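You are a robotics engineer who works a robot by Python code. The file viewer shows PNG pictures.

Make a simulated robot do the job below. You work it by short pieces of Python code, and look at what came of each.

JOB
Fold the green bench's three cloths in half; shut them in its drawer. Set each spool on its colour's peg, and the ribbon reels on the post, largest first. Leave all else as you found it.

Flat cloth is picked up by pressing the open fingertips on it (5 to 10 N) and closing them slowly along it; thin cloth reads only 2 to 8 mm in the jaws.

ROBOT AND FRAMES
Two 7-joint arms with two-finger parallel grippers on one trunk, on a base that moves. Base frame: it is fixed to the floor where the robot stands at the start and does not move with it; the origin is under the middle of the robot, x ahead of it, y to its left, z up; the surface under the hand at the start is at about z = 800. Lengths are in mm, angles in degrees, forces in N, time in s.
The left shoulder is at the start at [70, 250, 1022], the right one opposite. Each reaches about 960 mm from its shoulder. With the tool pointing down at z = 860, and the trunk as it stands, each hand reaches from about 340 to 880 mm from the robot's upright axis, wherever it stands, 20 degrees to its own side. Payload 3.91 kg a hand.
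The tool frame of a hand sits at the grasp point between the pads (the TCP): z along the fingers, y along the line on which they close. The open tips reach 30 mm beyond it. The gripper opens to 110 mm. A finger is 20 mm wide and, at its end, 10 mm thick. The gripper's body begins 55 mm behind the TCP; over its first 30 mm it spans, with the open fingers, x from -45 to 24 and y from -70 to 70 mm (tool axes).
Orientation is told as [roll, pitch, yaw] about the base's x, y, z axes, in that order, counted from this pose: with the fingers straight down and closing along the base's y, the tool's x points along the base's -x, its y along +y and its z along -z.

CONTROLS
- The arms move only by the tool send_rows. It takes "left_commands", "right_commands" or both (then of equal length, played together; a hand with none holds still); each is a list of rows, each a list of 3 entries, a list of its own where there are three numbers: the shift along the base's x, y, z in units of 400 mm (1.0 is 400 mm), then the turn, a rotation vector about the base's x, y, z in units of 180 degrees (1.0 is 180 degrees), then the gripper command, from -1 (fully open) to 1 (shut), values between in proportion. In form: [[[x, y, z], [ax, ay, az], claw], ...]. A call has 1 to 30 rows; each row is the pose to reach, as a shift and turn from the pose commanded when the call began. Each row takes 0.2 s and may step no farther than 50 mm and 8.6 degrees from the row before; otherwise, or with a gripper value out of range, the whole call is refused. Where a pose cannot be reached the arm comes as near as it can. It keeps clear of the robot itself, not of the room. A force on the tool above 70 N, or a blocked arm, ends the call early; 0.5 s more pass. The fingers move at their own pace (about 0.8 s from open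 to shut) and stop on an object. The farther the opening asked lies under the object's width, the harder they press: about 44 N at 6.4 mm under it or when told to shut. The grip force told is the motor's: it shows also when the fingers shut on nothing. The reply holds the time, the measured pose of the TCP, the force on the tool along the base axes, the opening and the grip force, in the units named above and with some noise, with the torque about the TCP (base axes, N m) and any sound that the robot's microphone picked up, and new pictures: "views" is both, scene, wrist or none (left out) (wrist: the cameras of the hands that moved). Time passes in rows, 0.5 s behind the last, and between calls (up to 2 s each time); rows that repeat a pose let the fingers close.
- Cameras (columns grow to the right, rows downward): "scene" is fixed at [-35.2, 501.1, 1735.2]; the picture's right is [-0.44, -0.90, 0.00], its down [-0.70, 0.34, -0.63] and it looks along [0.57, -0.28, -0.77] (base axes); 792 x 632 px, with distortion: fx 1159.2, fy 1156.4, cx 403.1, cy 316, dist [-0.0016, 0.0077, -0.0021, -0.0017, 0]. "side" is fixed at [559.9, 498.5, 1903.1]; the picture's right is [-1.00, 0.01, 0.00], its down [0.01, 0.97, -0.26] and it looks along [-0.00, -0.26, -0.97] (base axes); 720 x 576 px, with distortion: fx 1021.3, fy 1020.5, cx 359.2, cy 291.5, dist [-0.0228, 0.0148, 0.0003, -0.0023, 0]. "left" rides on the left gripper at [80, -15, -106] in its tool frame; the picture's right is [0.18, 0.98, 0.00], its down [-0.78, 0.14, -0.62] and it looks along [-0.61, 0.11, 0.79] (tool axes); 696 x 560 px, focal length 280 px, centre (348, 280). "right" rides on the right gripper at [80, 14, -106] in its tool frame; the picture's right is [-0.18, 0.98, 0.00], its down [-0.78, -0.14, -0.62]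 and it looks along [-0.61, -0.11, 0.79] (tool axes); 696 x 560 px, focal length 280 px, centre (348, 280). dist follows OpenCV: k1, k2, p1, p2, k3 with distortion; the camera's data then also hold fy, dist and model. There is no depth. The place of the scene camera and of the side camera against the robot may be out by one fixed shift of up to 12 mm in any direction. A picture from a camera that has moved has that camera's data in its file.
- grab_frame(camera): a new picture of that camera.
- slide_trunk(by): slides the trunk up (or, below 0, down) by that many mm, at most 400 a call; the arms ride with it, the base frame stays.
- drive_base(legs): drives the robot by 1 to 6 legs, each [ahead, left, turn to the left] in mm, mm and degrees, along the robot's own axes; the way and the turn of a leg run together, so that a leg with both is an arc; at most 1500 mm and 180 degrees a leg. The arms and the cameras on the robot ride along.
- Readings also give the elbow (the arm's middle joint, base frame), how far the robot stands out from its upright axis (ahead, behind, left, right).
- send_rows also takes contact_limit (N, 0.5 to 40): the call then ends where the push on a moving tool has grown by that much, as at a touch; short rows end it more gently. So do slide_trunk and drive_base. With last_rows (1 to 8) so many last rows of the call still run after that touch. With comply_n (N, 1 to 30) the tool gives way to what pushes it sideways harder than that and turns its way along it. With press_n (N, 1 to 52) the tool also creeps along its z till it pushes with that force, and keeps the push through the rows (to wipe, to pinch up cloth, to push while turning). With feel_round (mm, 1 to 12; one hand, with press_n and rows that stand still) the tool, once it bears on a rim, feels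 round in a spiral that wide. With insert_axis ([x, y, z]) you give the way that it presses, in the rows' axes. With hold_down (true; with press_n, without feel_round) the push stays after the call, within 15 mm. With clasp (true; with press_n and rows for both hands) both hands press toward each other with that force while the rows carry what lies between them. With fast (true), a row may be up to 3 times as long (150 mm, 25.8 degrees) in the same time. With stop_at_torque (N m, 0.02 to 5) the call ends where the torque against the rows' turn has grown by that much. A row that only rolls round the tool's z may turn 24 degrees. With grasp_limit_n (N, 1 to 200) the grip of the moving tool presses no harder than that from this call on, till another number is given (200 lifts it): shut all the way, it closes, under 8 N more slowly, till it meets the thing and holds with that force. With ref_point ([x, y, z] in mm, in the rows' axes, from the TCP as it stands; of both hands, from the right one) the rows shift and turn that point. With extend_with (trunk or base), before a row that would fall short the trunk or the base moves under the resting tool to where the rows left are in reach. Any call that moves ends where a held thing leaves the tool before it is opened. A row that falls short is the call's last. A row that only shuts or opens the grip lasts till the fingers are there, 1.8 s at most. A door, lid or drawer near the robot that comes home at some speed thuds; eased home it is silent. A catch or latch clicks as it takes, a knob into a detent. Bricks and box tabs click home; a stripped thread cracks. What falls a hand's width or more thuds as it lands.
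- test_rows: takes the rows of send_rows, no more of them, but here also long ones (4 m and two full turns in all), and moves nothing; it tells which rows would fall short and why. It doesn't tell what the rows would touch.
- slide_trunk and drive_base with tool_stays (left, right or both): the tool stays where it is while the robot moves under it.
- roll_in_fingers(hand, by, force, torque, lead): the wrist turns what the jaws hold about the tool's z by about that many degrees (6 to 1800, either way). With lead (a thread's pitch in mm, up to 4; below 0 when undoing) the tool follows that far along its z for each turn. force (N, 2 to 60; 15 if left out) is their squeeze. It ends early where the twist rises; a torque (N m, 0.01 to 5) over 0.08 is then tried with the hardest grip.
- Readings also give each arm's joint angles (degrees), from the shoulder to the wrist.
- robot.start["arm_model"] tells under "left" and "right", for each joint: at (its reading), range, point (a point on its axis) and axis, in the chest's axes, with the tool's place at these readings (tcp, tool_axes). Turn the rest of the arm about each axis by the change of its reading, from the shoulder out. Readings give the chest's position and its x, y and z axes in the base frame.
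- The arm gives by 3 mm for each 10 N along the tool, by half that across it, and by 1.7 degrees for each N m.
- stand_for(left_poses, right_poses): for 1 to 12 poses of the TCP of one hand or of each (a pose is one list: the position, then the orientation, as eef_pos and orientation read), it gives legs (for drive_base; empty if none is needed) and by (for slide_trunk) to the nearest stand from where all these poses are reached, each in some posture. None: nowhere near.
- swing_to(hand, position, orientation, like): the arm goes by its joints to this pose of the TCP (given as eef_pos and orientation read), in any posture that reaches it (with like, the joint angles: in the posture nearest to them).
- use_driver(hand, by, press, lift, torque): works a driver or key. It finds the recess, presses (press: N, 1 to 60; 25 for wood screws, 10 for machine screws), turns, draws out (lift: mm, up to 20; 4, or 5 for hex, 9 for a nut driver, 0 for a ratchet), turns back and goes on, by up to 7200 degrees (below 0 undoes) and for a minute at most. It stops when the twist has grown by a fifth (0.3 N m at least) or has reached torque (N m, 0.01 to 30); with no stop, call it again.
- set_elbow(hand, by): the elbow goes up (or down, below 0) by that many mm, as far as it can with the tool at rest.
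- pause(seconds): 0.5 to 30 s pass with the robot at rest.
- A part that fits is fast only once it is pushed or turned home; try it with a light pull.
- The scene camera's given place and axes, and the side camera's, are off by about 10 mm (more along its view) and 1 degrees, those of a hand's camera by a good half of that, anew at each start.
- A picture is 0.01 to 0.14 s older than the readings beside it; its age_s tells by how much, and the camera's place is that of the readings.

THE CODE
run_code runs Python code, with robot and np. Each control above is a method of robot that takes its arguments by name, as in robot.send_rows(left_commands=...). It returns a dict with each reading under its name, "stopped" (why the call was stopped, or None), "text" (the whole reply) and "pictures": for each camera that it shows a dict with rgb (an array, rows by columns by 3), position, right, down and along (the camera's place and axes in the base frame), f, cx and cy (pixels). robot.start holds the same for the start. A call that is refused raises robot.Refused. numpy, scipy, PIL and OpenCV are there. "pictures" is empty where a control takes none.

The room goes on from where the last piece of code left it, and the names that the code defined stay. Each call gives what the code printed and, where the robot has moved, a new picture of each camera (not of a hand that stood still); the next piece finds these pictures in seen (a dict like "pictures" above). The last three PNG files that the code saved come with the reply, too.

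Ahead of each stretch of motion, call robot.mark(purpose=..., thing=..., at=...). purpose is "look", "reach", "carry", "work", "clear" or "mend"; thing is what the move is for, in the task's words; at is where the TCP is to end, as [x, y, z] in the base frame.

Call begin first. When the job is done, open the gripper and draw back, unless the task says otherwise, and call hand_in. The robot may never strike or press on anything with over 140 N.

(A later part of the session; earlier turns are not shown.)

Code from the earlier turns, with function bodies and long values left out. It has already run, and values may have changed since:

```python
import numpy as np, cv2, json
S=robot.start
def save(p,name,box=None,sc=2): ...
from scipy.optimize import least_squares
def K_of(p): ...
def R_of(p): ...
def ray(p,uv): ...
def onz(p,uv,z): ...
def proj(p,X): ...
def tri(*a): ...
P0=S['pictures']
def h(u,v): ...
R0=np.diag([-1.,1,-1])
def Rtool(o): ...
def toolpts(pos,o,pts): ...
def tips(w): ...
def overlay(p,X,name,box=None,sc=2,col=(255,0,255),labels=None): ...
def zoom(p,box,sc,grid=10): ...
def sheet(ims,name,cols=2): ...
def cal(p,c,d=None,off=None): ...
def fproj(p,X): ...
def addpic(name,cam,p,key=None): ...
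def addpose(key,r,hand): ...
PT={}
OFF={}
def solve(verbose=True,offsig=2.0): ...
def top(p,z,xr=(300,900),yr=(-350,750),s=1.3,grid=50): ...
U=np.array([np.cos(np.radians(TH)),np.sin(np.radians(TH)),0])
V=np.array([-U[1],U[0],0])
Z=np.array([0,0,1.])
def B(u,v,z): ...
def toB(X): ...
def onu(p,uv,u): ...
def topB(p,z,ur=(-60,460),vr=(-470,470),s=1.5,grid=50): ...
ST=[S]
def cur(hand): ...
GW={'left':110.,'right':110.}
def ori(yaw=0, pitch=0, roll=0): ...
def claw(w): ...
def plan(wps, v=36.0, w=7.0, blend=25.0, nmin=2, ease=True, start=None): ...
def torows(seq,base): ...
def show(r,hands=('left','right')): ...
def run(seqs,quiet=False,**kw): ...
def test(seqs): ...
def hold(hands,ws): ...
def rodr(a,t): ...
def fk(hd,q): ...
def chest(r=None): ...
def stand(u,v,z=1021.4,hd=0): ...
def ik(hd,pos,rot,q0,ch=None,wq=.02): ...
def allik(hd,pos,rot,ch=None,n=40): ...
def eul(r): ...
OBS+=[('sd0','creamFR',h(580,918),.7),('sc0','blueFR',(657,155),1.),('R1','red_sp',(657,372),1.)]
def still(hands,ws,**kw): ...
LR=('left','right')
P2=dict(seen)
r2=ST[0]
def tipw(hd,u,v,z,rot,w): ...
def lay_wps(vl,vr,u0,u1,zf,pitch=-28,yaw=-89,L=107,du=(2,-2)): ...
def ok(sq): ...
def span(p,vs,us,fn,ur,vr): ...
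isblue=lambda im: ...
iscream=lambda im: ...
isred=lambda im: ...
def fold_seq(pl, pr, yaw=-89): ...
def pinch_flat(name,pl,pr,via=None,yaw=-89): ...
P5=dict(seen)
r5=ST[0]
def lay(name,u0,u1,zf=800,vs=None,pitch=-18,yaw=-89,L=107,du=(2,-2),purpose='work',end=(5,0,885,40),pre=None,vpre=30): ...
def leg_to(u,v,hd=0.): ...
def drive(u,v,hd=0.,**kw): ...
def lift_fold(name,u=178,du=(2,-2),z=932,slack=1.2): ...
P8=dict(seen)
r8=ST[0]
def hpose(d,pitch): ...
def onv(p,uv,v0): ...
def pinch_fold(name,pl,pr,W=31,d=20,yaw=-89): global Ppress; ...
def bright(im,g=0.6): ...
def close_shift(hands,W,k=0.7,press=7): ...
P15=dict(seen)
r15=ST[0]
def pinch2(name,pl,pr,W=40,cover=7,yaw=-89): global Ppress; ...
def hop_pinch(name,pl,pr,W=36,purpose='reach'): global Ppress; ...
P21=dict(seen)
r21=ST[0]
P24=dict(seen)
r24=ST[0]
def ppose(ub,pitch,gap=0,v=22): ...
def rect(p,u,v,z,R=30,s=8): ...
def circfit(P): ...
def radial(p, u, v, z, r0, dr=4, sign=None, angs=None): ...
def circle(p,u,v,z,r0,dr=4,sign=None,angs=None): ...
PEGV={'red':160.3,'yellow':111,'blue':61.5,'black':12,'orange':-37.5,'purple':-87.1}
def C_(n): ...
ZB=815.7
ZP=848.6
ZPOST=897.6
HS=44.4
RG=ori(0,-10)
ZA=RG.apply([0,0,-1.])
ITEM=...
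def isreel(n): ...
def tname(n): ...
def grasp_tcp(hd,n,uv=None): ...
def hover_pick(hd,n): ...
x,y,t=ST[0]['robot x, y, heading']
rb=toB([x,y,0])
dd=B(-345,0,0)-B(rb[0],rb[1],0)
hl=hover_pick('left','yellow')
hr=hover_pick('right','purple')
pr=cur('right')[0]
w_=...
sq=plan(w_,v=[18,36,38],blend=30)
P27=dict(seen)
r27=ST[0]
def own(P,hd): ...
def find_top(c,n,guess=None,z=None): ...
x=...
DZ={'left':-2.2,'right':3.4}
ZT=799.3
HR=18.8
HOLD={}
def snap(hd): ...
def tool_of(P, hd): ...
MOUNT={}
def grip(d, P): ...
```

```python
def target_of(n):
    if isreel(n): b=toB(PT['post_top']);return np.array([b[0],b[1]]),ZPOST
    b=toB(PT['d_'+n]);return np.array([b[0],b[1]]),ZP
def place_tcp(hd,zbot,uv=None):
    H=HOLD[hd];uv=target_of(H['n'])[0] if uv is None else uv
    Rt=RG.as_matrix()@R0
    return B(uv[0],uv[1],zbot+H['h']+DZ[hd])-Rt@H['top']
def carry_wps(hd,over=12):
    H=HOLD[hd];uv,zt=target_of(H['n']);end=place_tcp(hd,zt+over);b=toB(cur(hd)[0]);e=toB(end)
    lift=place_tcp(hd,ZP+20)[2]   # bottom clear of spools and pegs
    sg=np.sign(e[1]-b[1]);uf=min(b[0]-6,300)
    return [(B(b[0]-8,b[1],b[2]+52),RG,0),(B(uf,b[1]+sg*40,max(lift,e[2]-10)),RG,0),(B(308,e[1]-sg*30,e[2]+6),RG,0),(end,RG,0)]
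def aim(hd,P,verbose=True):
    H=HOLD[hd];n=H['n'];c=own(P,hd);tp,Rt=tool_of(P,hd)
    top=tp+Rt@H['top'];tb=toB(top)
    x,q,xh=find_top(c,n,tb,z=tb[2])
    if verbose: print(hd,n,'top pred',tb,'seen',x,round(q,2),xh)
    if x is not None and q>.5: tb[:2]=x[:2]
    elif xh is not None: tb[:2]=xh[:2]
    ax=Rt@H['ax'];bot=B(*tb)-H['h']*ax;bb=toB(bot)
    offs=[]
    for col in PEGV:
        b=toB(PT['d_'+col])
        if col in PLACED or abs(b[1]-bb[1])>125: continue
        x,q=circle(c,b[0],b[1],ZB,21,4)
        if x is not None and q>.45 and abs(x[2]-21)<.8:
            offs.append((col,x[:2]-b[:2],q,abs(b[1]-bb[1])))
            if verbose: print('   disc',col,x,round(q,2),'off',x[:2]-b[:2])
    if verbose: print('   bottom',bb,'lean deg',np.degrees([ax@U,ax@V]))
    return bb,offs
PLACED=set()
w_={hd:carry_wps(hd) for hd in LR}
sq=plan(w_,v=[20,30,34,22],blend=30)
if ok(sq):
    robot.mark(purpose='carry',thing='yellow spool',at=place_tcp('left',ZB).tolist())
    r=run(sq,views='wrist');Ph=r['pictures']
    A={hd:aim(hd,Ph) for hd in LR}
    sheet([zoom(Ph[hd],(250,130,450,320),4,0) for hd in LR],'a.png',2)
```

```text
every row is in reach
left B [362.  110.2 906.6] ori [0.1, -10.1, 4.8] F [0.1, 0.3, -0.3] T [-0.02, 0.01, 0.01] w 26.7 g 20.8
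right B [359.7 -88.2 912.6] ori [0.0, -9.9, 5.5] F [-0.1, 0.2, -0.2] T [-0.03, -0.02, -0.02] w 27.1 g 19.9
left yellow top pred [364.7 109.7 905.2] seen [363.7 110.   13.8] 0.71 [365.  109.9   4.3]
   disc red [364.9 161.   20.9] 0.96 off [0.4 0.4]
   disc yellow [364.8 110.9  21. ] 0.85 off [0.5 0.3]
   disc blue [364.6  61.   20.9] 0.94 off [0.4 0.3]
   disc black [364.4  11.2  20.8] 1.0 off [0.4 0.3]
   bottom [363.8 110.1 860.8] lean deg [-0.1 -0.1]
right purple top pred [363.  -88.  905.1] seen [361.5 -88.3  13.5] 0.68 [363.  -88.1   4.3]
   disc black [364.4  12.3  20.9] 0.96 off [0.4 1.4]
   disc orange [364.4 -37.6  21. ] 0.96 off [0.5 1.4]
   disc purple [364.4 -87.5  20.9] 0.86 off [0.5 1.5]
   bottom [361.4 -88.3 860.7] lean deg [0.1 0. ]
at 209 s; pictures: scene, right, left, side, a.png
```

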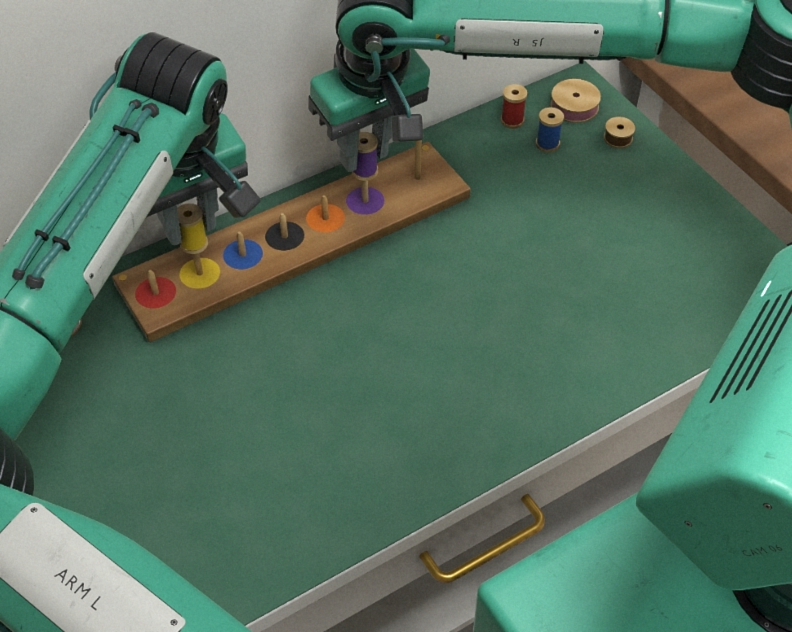

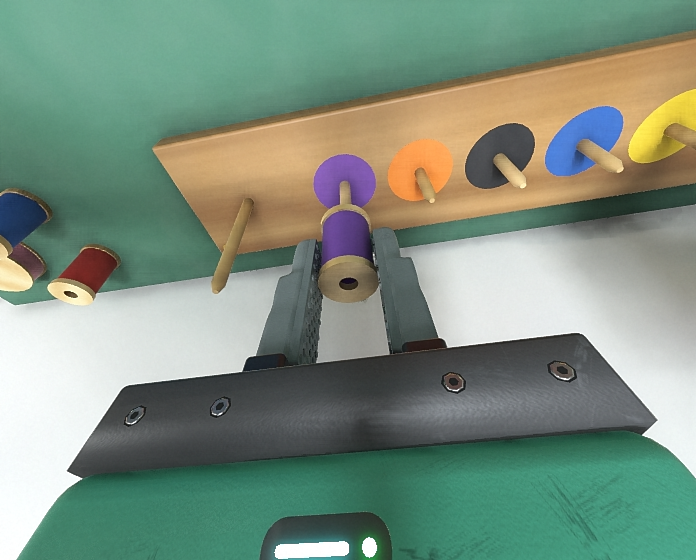

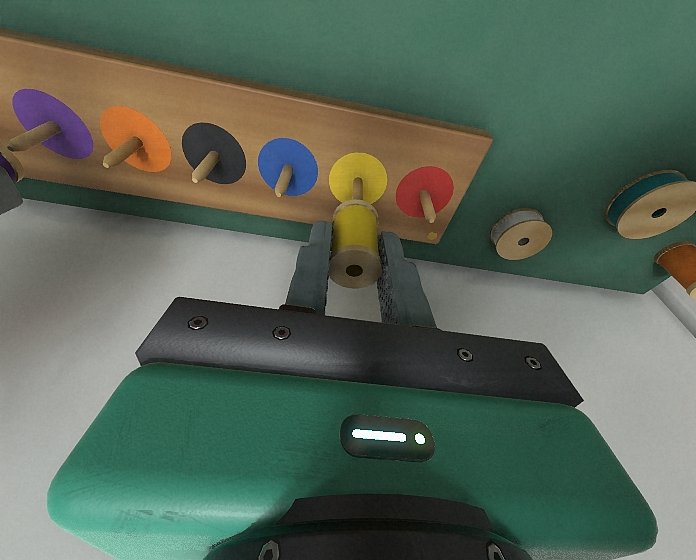

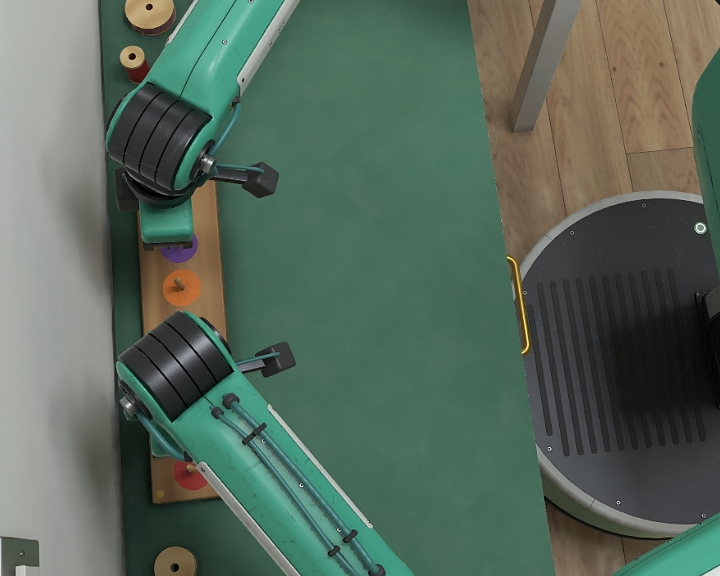

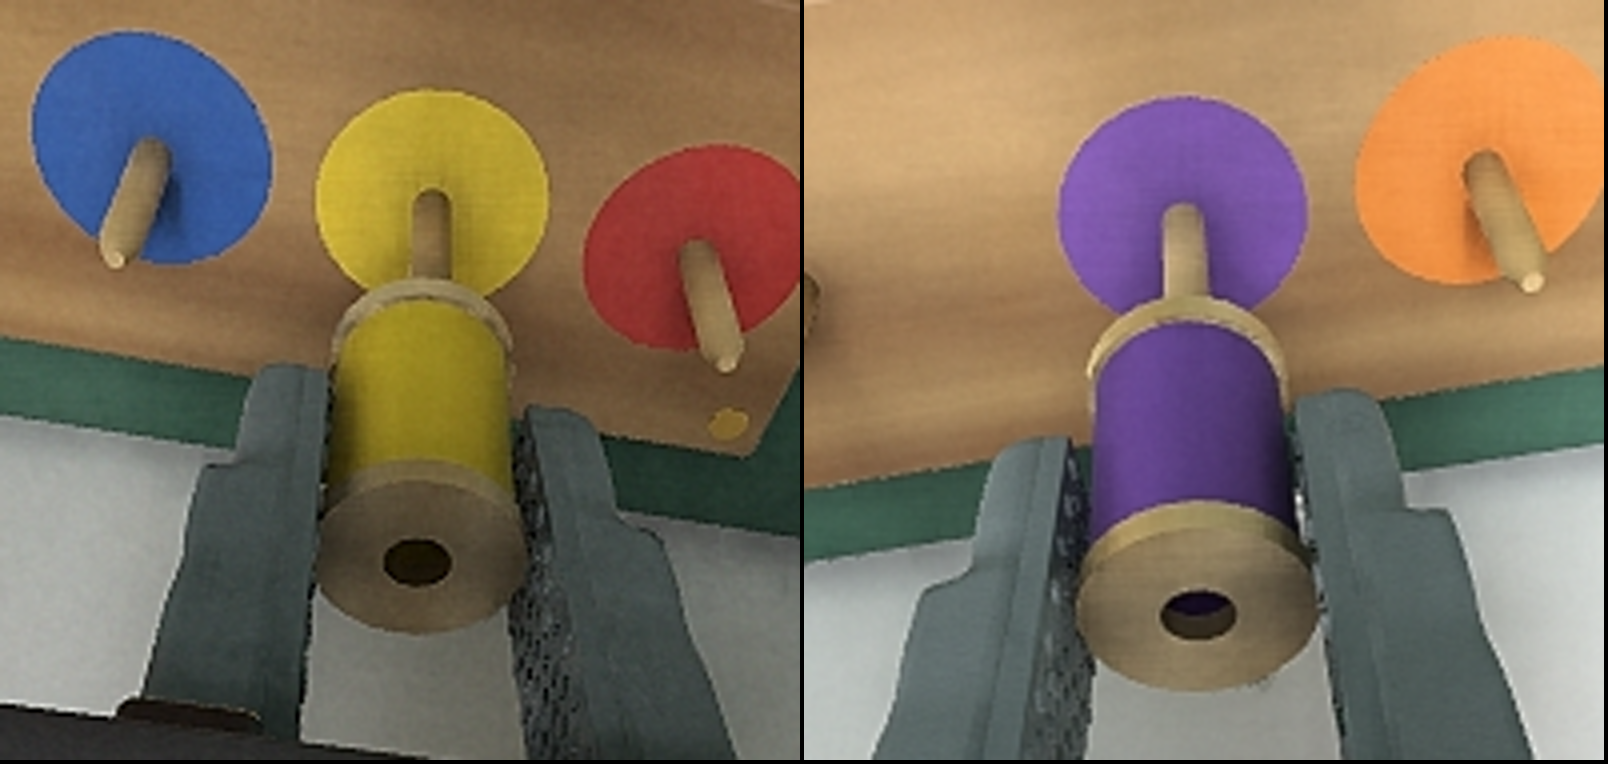

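```python
def arcfit(c,u,v,z,r,angs=np.arange(115,246,5)):
    for d in (2.2,1.2):
        P=radial(c,u,v,z,r,d,None,angs)
        f=lambda x:np.hypot(P[:,0]-x[0],P[:,1]-x[1])-r
        s=least_squares(f,[u,v],loss='cauchy',f_scale=.2);u,v=s.x
    return s.x,np.mean(np.abs(f(s.x))<.4)
def aim(hd,P):
    H=HOLD[hd];n=H['n'];c=own(P,hd);tp,Rt=tool_of(P,hd)
    tb=toB(tp+Rt@H['top']);x,q,xh=find_top(c,n,tb,z=tb[2]);pred=tb.copy()
    if xh is not None: tb[:2]=xh[:2]
    ax=Rt@H['ax'];bb=toB(B(*tb)-H['h']*ax)
    arc,qa=arcfit(c,bb[0],bb[1],bb[2],ITEM[n][1])
    offs=[];wt=[]
    for col in PEGV:
        b=toB(PT['d_'+col]);dv=abs(b[1]-bb[1])
        if dv>175: continue
        x,q=circle(c,b[0],b[1],ZB,21,3)
        if x is not None and q>(.55 if col in PLACED else .6) and abs(x[2]-21)<.5: offs.append(x[:2]-b[:2]);wt.append(q/(1+dv/40)**2*(.3 if col in PLACED else 1));print('   disc',col,offs[-1],round(q,2))
    off=np.average(offs,0,wt) if offs else np.zeros(2)
    tgt=target_of(n)[0]+off
    print(hd,n,'top pred',pred,'hole',xh,'| bottom',bb,'arc',arc,round(qa,2),'lean',np.degrees([ax@U,ax@V]),'| target',tgt,'corr',tgt-bb[:2])
    return tgt-bb[:2],bb[2]
def lower(A,zseat,fast=7,lim=6):
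    # A: {hand:(corr,zbottom)} ; zseat: {hand:z}
    N=max(3,int(np.ceil(max(A[hd][1]-zseat[hd] for hd in A)/7)))
    rows={}
    for hd,(cr,zb) in A.items():
        d=cr[0]*U+cr[1]*V;D=zb-zseat[hd]+2.5
        rows[hd+'_commands']=[[((d-Z*dz)/400).tolist(),[0,0,0],1.] for dz in np.r_[4,np.linspace(4,D,N+1)[1:]]]
    z0={hd:cur(hd)[0][2] for hd in A}
    r=robot.send_rows(**rows,contact_limit=lim);ST[0]=r;show(r,list(A))
    left={hd:A[hd][1]-(z0[hd]-cur(hd)[0][2])-zseat[hd] for hd in A};print('above seat',{k:round(v,1) for k,v in left.items()});return left
A={hd:aim(hd,Ph) for hd in LR}
robot.mark(purpose='carry',thing='yellow spool',at=place_tcp('left',ZB).tolist())
left=lower(A,{'left':ZB,'right':ZB})
```

```text
disc red [0.4 0.4] 0.96
   disc yellow [0.5 0.3] 0.85
   disc blue [0.4 0.3] 0.94
   disc black [0.4 0.3] 1.0
   disc orange [0.3 0.3] 0.96
left yellow top pred [364.7 109.7 905.2] hole [365.  109.9   4.3] | bottom [365.1 110.  860.8] arc [365.5 109.9] 1.0 lean [-0.1 -0.1] | target [364.8 111. ] corr [-0.4  1. ]
   disc blue [0.3 1.5] 0.96
   disc black [0.4 1.4] 0.96
   disc orange [0.5 1.4] 0.94
   disc purple [0.5 1.5] 0.86
right purple top pred [363.  -88.  905.1] hole [363.  -88.1   4.3] | bottom [362.9 -88.1 860.7] arc [363.6 -88.2] 1.0 lean [0.1 0. ] | target [364.4 -87.5] corr [1.5 0.6]
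left B [360.9 110.8 861.4] ori [0.1, -10.2, 4.8] F [-0.3, -1.0, 4.0] T [-0.01, 0.02, 0.01] w 26.7 g 20.4
right B [360.5 -88.2 867.2] ori [0.1, -10.1, 5.5] F [1.0, 0.4, 3.8] T [0.02, -0.03, -0.02] w 27.1 g 19.9
above seat {'left': np.float64(-0.1), 'right': np.float64(-0.4)}
at 211 s; pictures: scene, right, left, side
```

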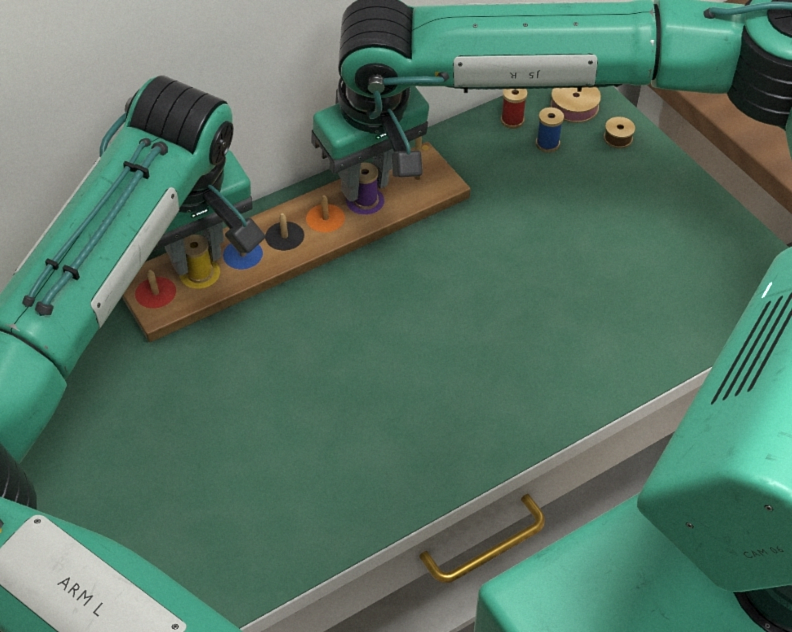

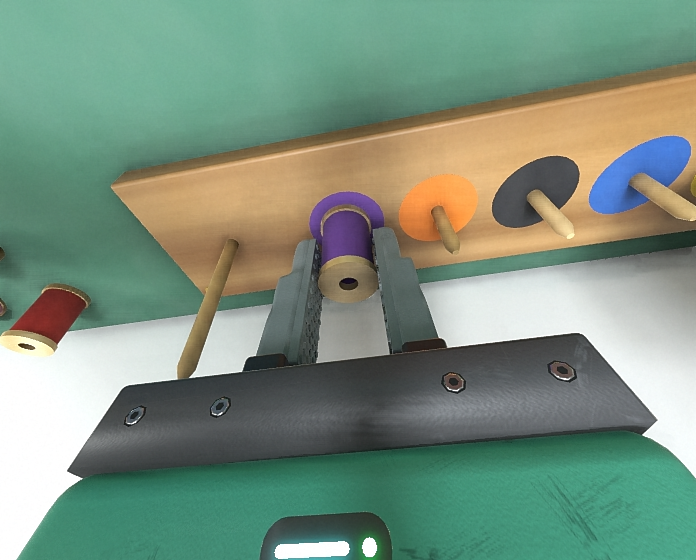

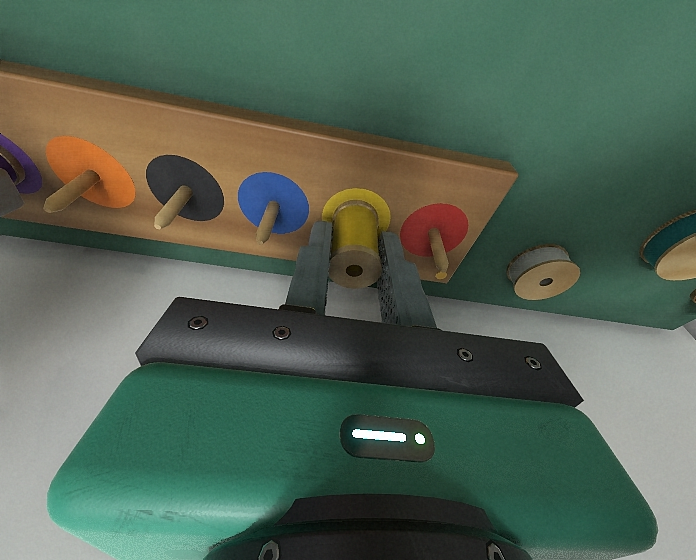

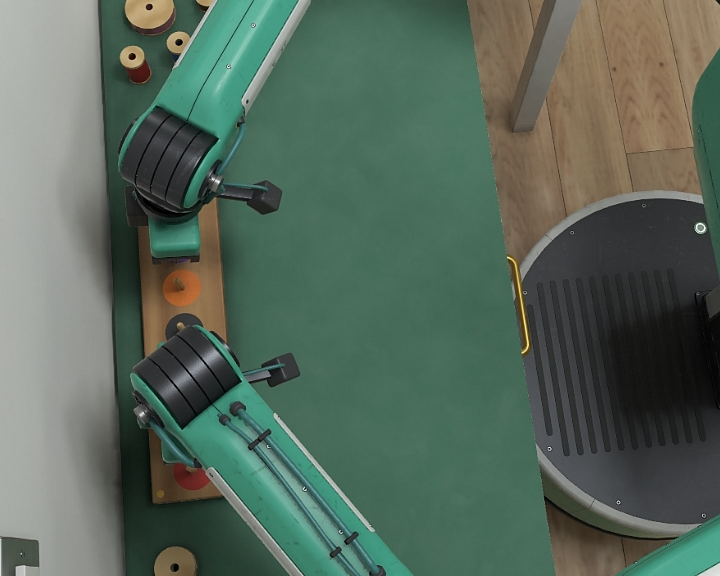

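```python
def leave_wps(hd,nxt=None,end=None):
    n=HOLD[hd]['n'];W=2*ITEM[n][1]+7;b=toB(cur(hd)[0]);hv=hover_pick(hd,nxt) if end is None else end;e=toB(hv[0]);sg=np.sign(e[1]-b[1])
    if isreel(n):
        up=max(b[2]+28,ZP+12+30+22+DZ[hd])
        return W,[(B(b[0]-4,b[1],b[2]+26),RG,W),(B(b[0]-42,b[1],up),RG,W),(B(305,b[1]+sg*70,max(up,e[2]+8)),RG,hv[2]),hv]
    return W,[(B(b[0]-4,b[1],b[2]+36),RG,W),(B(b[0]-28,b[1]+sg*6,b[2]+48),RG,W),(B(312,b[1]+sg*70,b[2]+48),RG,hv[2]),hv]
def go(wps,opens={},v=[18,22,38,40],views='wrist',blend=22):
    for hd,W in opens.items(): GW[hd]=W
    sq=plan(wps,v=v,blend=blend)
    if opens:
        for hd in sq: sq[hd]=[cur(hd)+(GW[hd],)]*2+sq[hd]
    assert ok(sq)
    r=run(sq,views=views);assert not r['stopped'] and 'out of reach' not in r['text'];return r
w_={};op={}
for hd,nx in (('left','black'),('right','blue')):
    op[hd],w_[hd]=leave_wps(hd,nx);PLACED.add(HOLD[hd]['n'])
robot.mark(purpose='reach',thing='black spool',at=grasp_tcp('left','black').tolist())
r=go(w_,op);Ph=r['pictures']
for hd,n in (('left','black'),('right','blue')): print(find_top(own(Ph,hd),n),toB(PT[ITEM[n][0]]))
```

```text
every row is in reach
left B [318.1 400.4 894.2] ori [0.0, -9.9, 5.2] F [0.3, -0.4, -0.4] T [0.08, 0.02, 0.02] w 41.2 g 0.1
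right B [ 333.1 -322.9  900.8] ori [0.0, -10.0, 5.0] F [0.0, -0.1, 0.0] T [0.02, 0.0, -0.01] w 40.9 g 0.1
(array([328.7, 401.3,  14. ]), np.float64(0.9722222222222222), array([328.6, 401.3,   4.3])) [329.3 400.5 843.8]
(array([ 345.5, -323.2,   14.1]), np.float64(0.9583333333333334), array([ 345.5, -323.1,    4.3])) [ 344.2 -323.4  843.8]
at 216 s; pictures: scene, right, left, side
```

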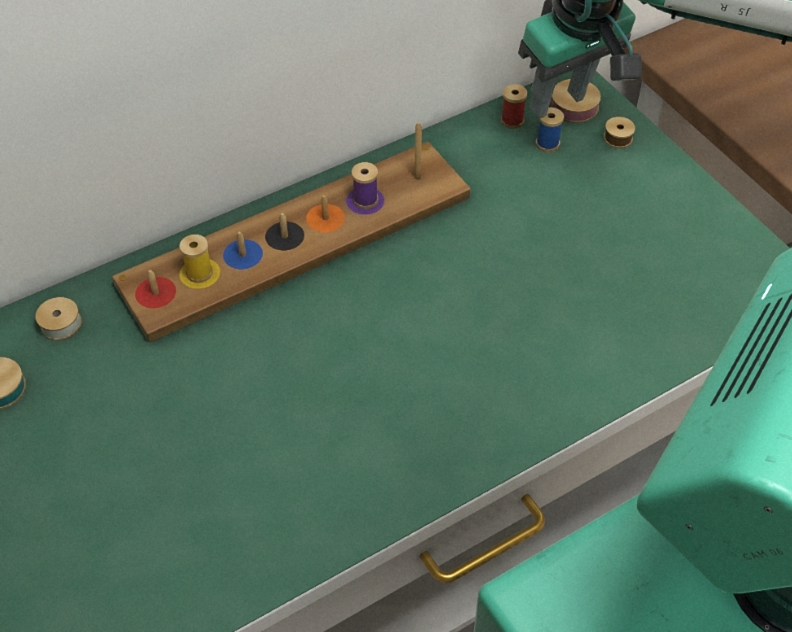

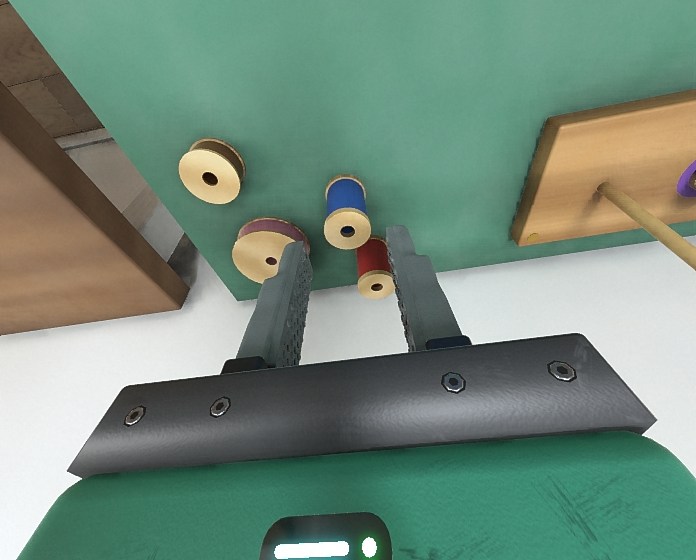

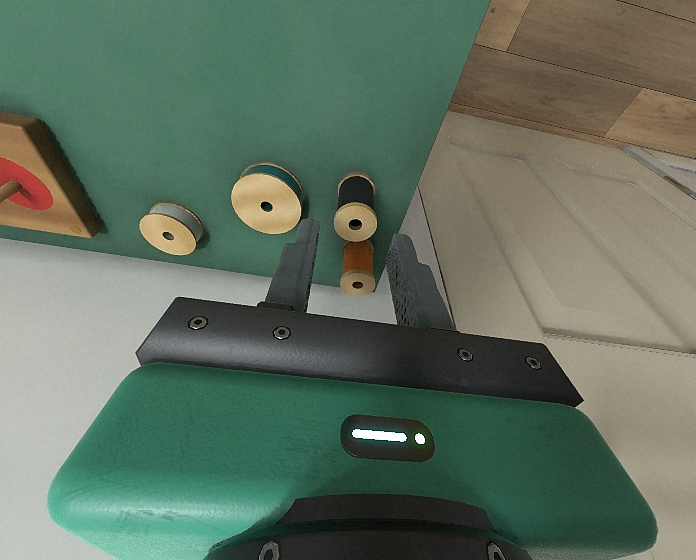

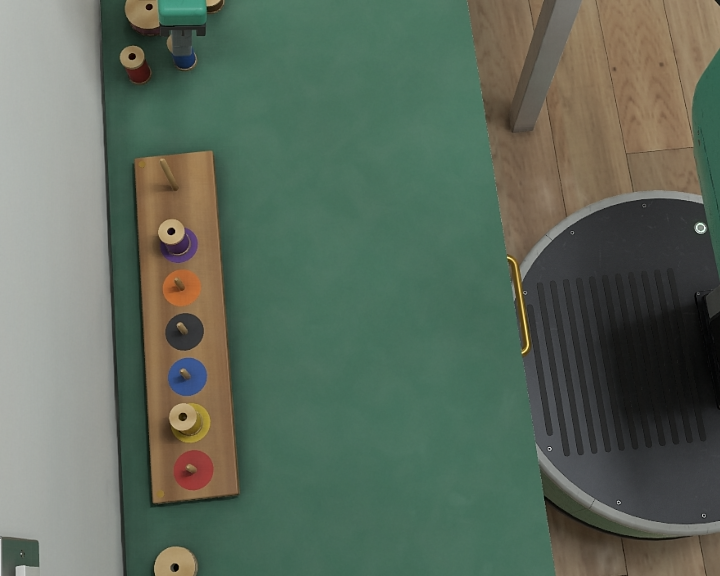

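```python
def grip(d,P):
    w_={}
    for hd,n in d.items():
        x,q,xh=find_top(own(P,hd),n);print(hd,n,xh,round(q,2))
        assert xh is not None and np.hypot(*(xh[:2]-toB(PT[ITEM[n][0]])[:2]))<6
        g=grasp_tcp(hd,n,xh);W=2*ITEM[n][1]+12
        w_[hd]=[(g+(30 if isreel(n) else 36)*Z-2*U,RG,W),(g,RG,W)]
    hd0=list(d)[0]
    robot.mark(purpose='reach',thing=tname(d[hd0]),at=w_[hd0][-1][0].tolist())
    r=run(plan(w_,v=16,blend=10),quiet=True)
    assert not r['stopped']
    r=still(list(d),[0,0],grasp_limit_n=22,views='wrist');P=r['pictures']
    for hd,n in d.items():
        assert abs(r[hd+'_gripper_width']-2*ITEM[n][1])<5
        c=own(P,hd);tp,Rt=tool_of(P,hd);h_=HR if isreel(n) else HS
        g=toB(tp+Rt@np.array([0,0,22 if isreel(n) else 16.]))
        x,q,xh=find_top(c,n,g);cen=B(xh[0],xh[1],ZT+h_)
        HOLD[hd]=dict(n=n,top=Rt.T@(cen-tp),ax=Rt.T@Z,h=h_);print(' held',n,xh,'top in tool',HOLD[hd]['top'])
    return P
def wait_wps(hd,u,v):
    b=toB(cur(hd)[0]);z=place_tcp(hd,ZP+20)[2]
    return [(B(b[0]-8,b[1],b[2]+52),RG,0),(B(b[0]-22,b[1]+(v-b[1])*.1,z),RG,0),(B(u+4,b[1]+(v-b[1])*.85,z),RG,0),(B(u,v,z),RG,0)]
Pg=grip({'left':'black','right':'blue'},Ph)
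robot.mark(purpose='carry',thing='black spool',at=place_tcp('left',ZB).tolist())
r=go({'left':carry_wps('left'),'right':wait_wps('right',300,-225)},v=[20,30,40,22],blend=30);Ph=r['pictures']
A={'left':aim('left',Ph)}
assert np.abs(A['left'][0]).max()<4
left=lower(A,{'left':ZB})
```

```text
left black [328.6 401.3   4.3] 0.97
right blue [ 345.5 -323.1    4.3] 0.96
left B [325.8 400.8 844.7] ori [0.0, -9.8, 5.2] F [0.3, 0.0, 0.0] T [0.04, 0.02, 0.01] w 27.1 g 21.0
right B [ 342.4 -323.9  849.6] ori [-0.1, -9.7, 5.0] F [0.1, -0.1, -0.1] T [0.02, 0.0, -0.02] w 27.1 g 20.7
 held black [328.2 400.5   4.3] top in tool [-1.7  1.3  3.8]
 held blue [ 344.7 -323.9    4.3] top in tool [-3.  -0.8  3.2]
every row is in reach
left B [305.7 132.2 913.2] ori [0.0, -10.2, 5.4] F [0.0, 0.0, -0.4] T [0.0, 0.0, 0.01] w 27.1 g 20.9
right B [ 309.2 -262.4  919.1] ori [-0.1, -10.2, 5.2] F [0.2, -0.2, 0.1] T [0.02, 0.02, -0.02] w 13.5 g 0.0
STOPPED stopped in row 12 (right hand): the held thing left the tool; the commanded pose is now the measured one
Traceback (most recent call last):
  File "code75", line 26, in <module>
    r=go({'left':carry_wps('left'),'right':wait_wps('right',300,-225)},v=[20,30,40,22],blend=30);Ph=r['pictures']
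  File "code74", line 14, in go
    r=run(sq,views=views);assert not r['stopped'] and 'out of reach' not in r['text'];return r
                                 ^^^^^^^^^^^^^^^^^^^^^^^^^^^^^^^^^^^^^^^^^^^^^^^^^^^^
AssertionError
at 221 s; pictures: scene, right, left, side
```

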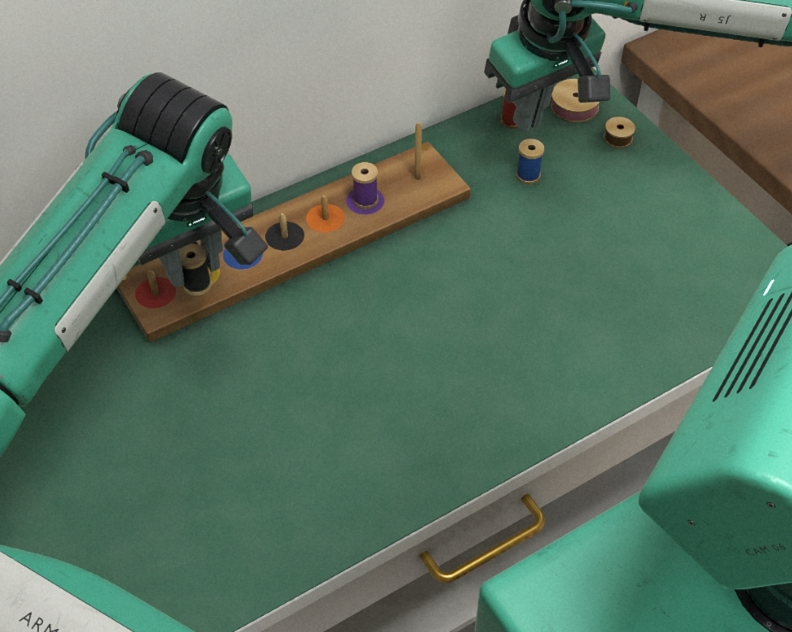

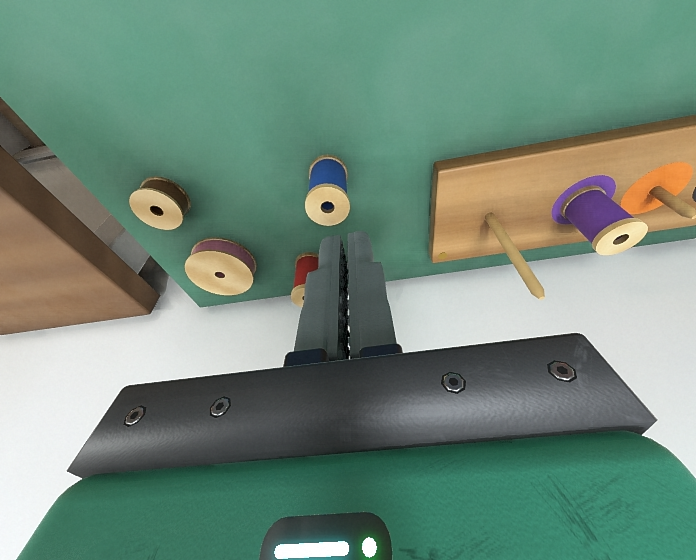

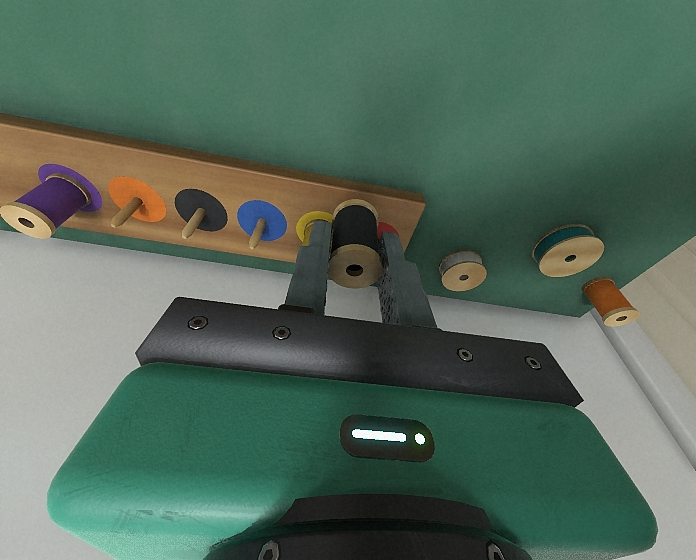

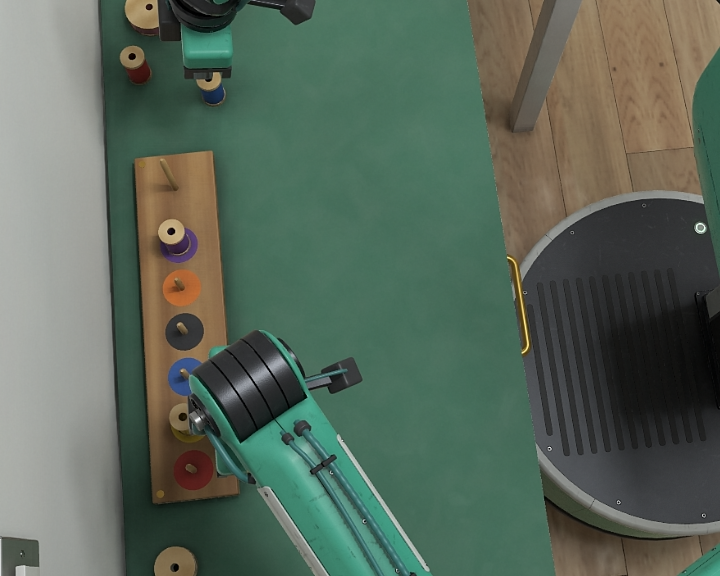

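```python
print(ST[0]['text']);P28=dict(seen)
X,e=tri((cal(seen['scene'],'scene'),(532,147)),(own(seen,'right'),(327.5,207)));print(toB(X),e)
PT['blue_sp']=X.copy();print(find_top(own(seen,'right'),'blue'),find_top(cal(seen['scene'],'scene'),'blue'))
for n in ('red','mauve','brown'): print(n,find_top(cal(seen['scene'],'scene'),n),toB(PT[ITEM[n][0]]))
print([ (toB(p),w) for p,_,w in wait_wps('right',300,-225)])
sheet([bright(zoom(Pg['right'],(280,180,420,330),5,0),.8),bright(zoom(seen['left'],(285,180,425,330),5,0),.6)],'c.png',2)
```

```text
clock: 221.1
left_eef_pos: [683.7, 347.1, 913.2]
left_orientation: [0.0, -10.2, 5.4]
left_ft_force: [0.0, 0.0, -0.4]
left_wrist_torque: [0.0, 0.0, 0.01]
left_gripper_width: 27.1
left_finger_force: 20.9
left_joint angles: [89.8, 32.2, -79.6, 93.6, 81.3, -95.2, 60.5]
left_elbow: [427.0, 637.0, 1037.0]
right_eef_pos: [722.6, -45.6, 919.1]
right_orientation: [-0.1, -10.2, 5.2]
right_ft_force: [0.2, -0.2, 0.1]
right_wrist_torque: [0.02, 0.02, -0.02]
right_gripper_width: 13.5
right_finger_force: 0.0
right_joint angles: [101.3, 45.9, -94.8, 95.0, -89.9, 85.8, -131.2]
right_elbow: [450.1, -335.0, 1090.0]
left joints allow a turn about the tool's z of: [230.0, -110.0]
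right joints allow a turn about the tool's z of: [300.0, -40.0]
trunk travel left (down, up): [-469.0, 471.0]
robot x, y, heading: [47.2, 156.7, 4.9]
stands out: [690.0, 290.0, 520.0, 600.0]
chest position: [53.6, 154.8, 1033.7]
chest axes: [[0.9962, 0.0873, -0.0045], [-0.0873, 0.9962, 0.0011], [0.0046, -0.0007, 1.0]]
stopped in row 12 (right hand): the held thing left the tool; the commanded pose is now the measured one
[ 312.1 -272.9  846.4] [0.7, 0.7]
(array([ 314.5, -273.5,   14. ]), np.float64(0.9861111111111112), array([ 314.6, -273.5,    4.3])) (array([ 313.8, -273.9,   14.1]), np.float64(0.9861111111111112), array([ 313.8, -274. ,    4.1]))
red (array([ 394.4, -313.9,   13.9]), np.float64(0.375), array([ 394.5, -313.6,    3.9])) [ 398.5 -311.6  843.7]
mauve (array([ 380.3, -389.4,   29.2]), np.float64(0.7777777777777778), array([ 380.5, -389.1,    3.9])) [ 380.3 -389.3  818. ]
brown (array([ 308.8, -399.2,   17.2]), np.float64(1.0), array([ 308.7, -399.1,    4. ])) [ 308.9 -399.3  818. ]
[(array([ 301.2, -262.4,  971.1]), 0), (array([ 287.2, -258.7,  919.1]), 0), (array([ 304. , -230.6,  919.1]), 0), (array([ 300. , -225. ,  919.1]), 0)]
at 221 s; pictures: c.png
```

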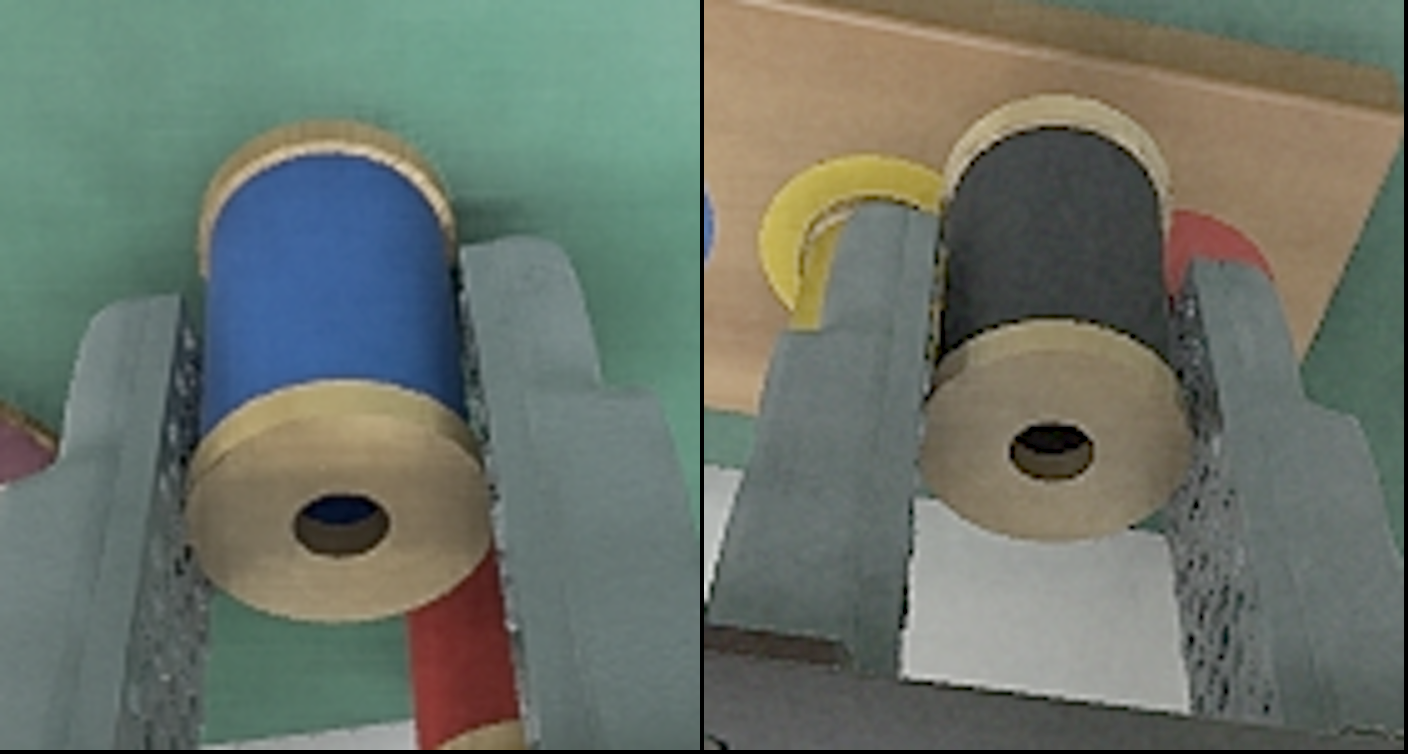

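```python
PT['blue_sp']=B(314,-273.7,ZT+HS)
end=place_tcp('left',ZP+12);e=toB(end);hv=hover_pick('right','blue');GW['right']=0
w_={'left':[(B(310,e[1]+30,e[2]+6),RG,0),(end,RG,0)],'right':[(hv[0]+8*Z,RG,36),hv]}
sq=plan(w_,v=[34,22],blend=30)
robot.mark(purpose='carry',thing='black spool',at=place_tcp('left',ZB).tolist())
assert ok(sq);r=run(sq,views='wrist',grasp_limit_n=200);Ph=r['pictures']
assert not r['stopped']
A={'left':aim('left',Ph)}
assert np.abs(A['left'][0]).max()<4
left=lower(A,{'left':ZB})
```

```text
every row is in reach
left B [361.4   9.8 905.7] ori [-0.1, -10.3, 5.3] F [0.0, 0.1, -0.7] T [0.01, -0.02, 0.01] w 26.7 g 42.4
right B [ 302.1 -273.1  902.4] ori [0.0, -9.9, 5.2] F [0.1, 0.0, 0.0] T [0.0, 0.01, -0.02] w 41.2 g 0.1
   disc red [0.6 0.5] 0.81
   disc yellow [0.6 0.4] 0.83
   disc blue [0.5 0.1] 0.94
   disc black [0.4 0.1] 0.85
   disc orange [0.3 0.1] 0.96
   disc purple [0.2 0.3] 0.85
left black top pred [363.9   9.6 904.6] hole [363.9   9.5   4.3] | bottom [364.2   9.5 860.2] arc [364.6   9.3] 0.96 lean [-0.5  0. ] | target [364.4  11. ] corr [0.2 1.4]
left B [361.6  11.2 861.2] ori [0.0, -10.4, 5.3] F [1.5, -0.4, 3.5] T [0.03, -0.03, 0.0] w 26.7 g 42.6
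above seat {'left': np.float64(0.0)}
at 226 s; pictures: scene, right, left, side
```

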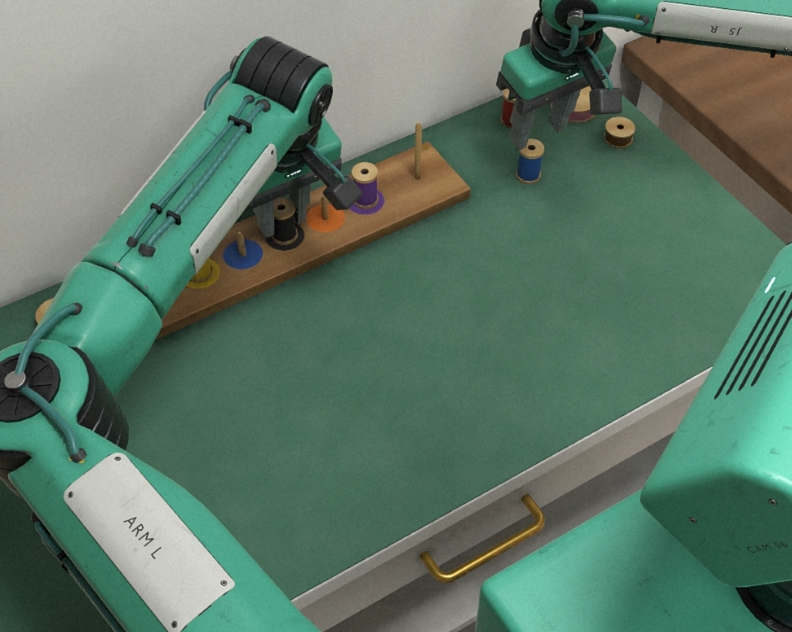

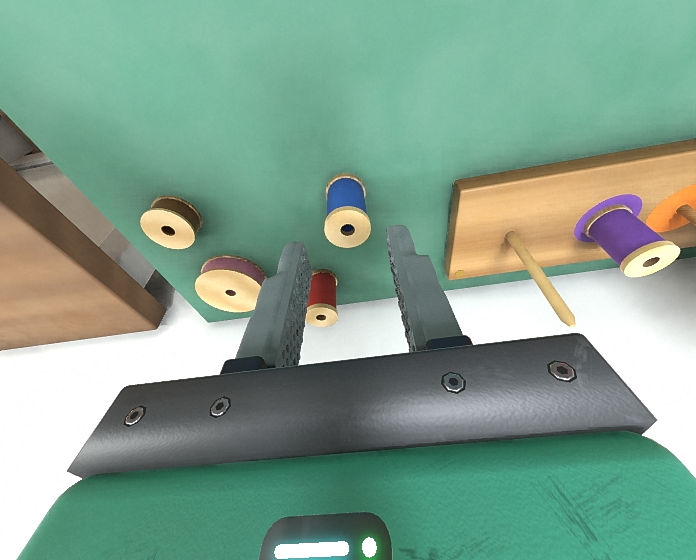

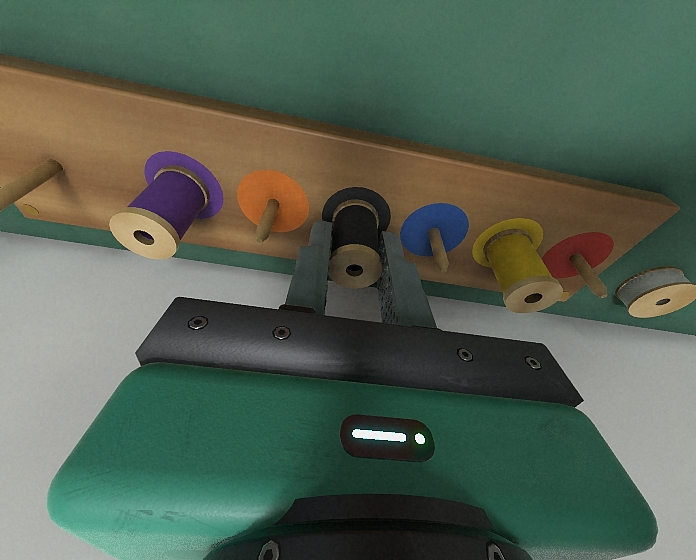

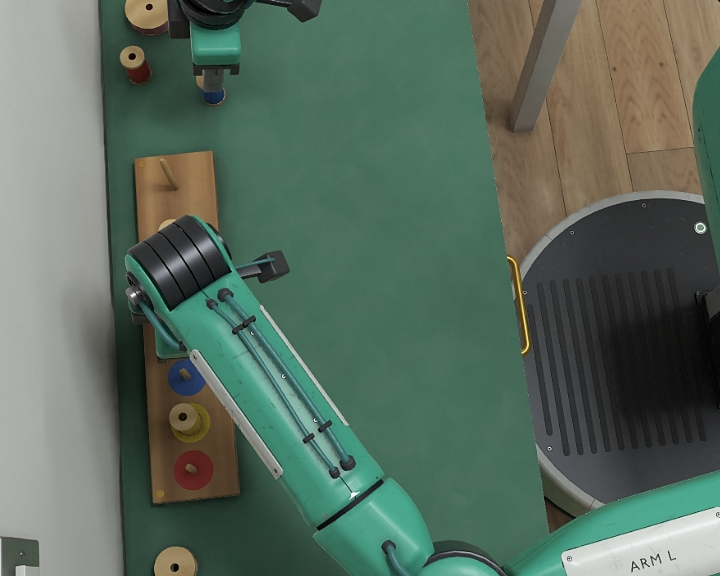

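```python
def grip(d,P,purpose='reach'):
    w_={}
    for hd,n in d.items():
        x,q,xh=find_top(own(P,hd),n);print(hd,n,xh,round(q,2))
        assert xh is not None and np.hypot(*(xh[:2]-toB(PT[ITEM[n][0]])[:2]))<6
        g=grasp_tcp(hd,n,xh);W=2*ITEM[n][1]+12
        w_[hd]=[(g+(30 if isreel(n) else 36)*Z-2*U,RG,W),(g,RG,W)]
    hd0=list(d)[0]
    robot.mark(purpose=purpose,thing=tname(d[hd0]),at=w_[hd0][-1][0].tolist())
    r=run(plan(w_,v=16,blend=10),quiet=True)
    assert not r['stopped']
    r=still(list(d),[0,0],grasp_limit_n=200,views='wrist');P=r['pictures']
    for hd,n in d.items():
        assert abs(r[hd+'_gripper_width']-2*ITEM[n][1])<5
        c=own(P,hd);tp,Rt=tool_of(P,hd);h_=HR if isreel(n) else HS
        g=toB(tp+Rt@np.array([0,0,22 if isreel(n) else 16.]))
        x,q,xh=find_top(c,n,g);cen=B(xh[0],xh[1],ZT+h_)
        HOLD[hd]=dict(n=n,top=Rt.T@(cen-tp),ax=Rt.T@Z,h=h_);print(' held',n,xh,'top in tool',HOLD[hd]['top'])
    return P
def swap(carrier,leaver,nxt=None,end=None,v=[18,26,40,26]):
    W,lw=leave_wps(leaver,nxt,end);PLACED.add(HOLD[leaver]['n'])
    robot.mark(purpose='carry',thing=tname(HOLD[carrier]['n']),at=place_tcp(carrier,ZB).tolist())
    cw=carry_wps(carrier)
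    # the leaver cruises to near its goal in the long leg
    e=toB(lw[-1][0]);b=toB(cur(leaver)[0]);sg=np.sign(e[1]-b[1]);m=toB(lw[2][0])
    lw[2]=(B(min(e[0],312),e[1]-sg*45,m[2]),RG,lw[2][2])
    return go({carrier:cw,leaver:lw},{leaver:W},v=v,blend=24)
Pg=grip({'right':'blue'},dict(seen),'mend')
r=swap('right','left','orange');Ph=r['pictures']
A={'right':aim('right',Ph)}
assert np.abs(A['right'][0]).max()<4
left=lower(A,{'right':ZB})
```

```text
right blue [ 314.4 -273.4    4.3] 0.93
right B [ 311.3 -273.2  850.3] ori [0.0, -10.0, 5.2] F [0.0, -0.1, 0.0] T [0.02, 0.0, -0.01] w 26.4 g 44.3
 held blue [ 314.4 -273.4    4.3] top in tool [-3.7 -0.8  4. ]
every row is in reach
right B [359.6  63.5 912.2] ori [-0.1, -10.0, 5.2] F [-0.3, 0.3, -0.1] T [-0.04, -0.04, -0.02] w 26.4 g 43.8
left B [374.9 415.5 894.4] ori [-0.4, -9.6, 4.8] F [-0.2, 0.0, -0.1] T [0.01, -0.03, 0.0] w 40.9 g 0.0
   disc red [-0.2  1.7] 0.97
   disc yellow [-0.2  1.7] 0.85
   disc blue [0.1 1.7] 0.9
   disc black [0.2 1.7] 0.82
   disc orange [0.3 1.7] 0.97
   disc purple [0.3 1.9] 0.85
right blue top pred [362.8  63.1 905.8] hole [362.7  63.2   4.3] | bottom [362.7  63.1 861.4] arc [363.3  62.9] 1.0 lean [0.  0.1] | target [364.2  62.5] corr [ 1.5 -0.6]
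right B [361.4  63.1 866.8] ori [0.0, -10.1, 5.2] F [-1.3, -0.9, 5.0] T [0.04, 0.05, 0.0] w 26.4 g 43.5
above seat {'right': np.float64(0.3)}
at 235 s; pictures: scene, right, left, side
```

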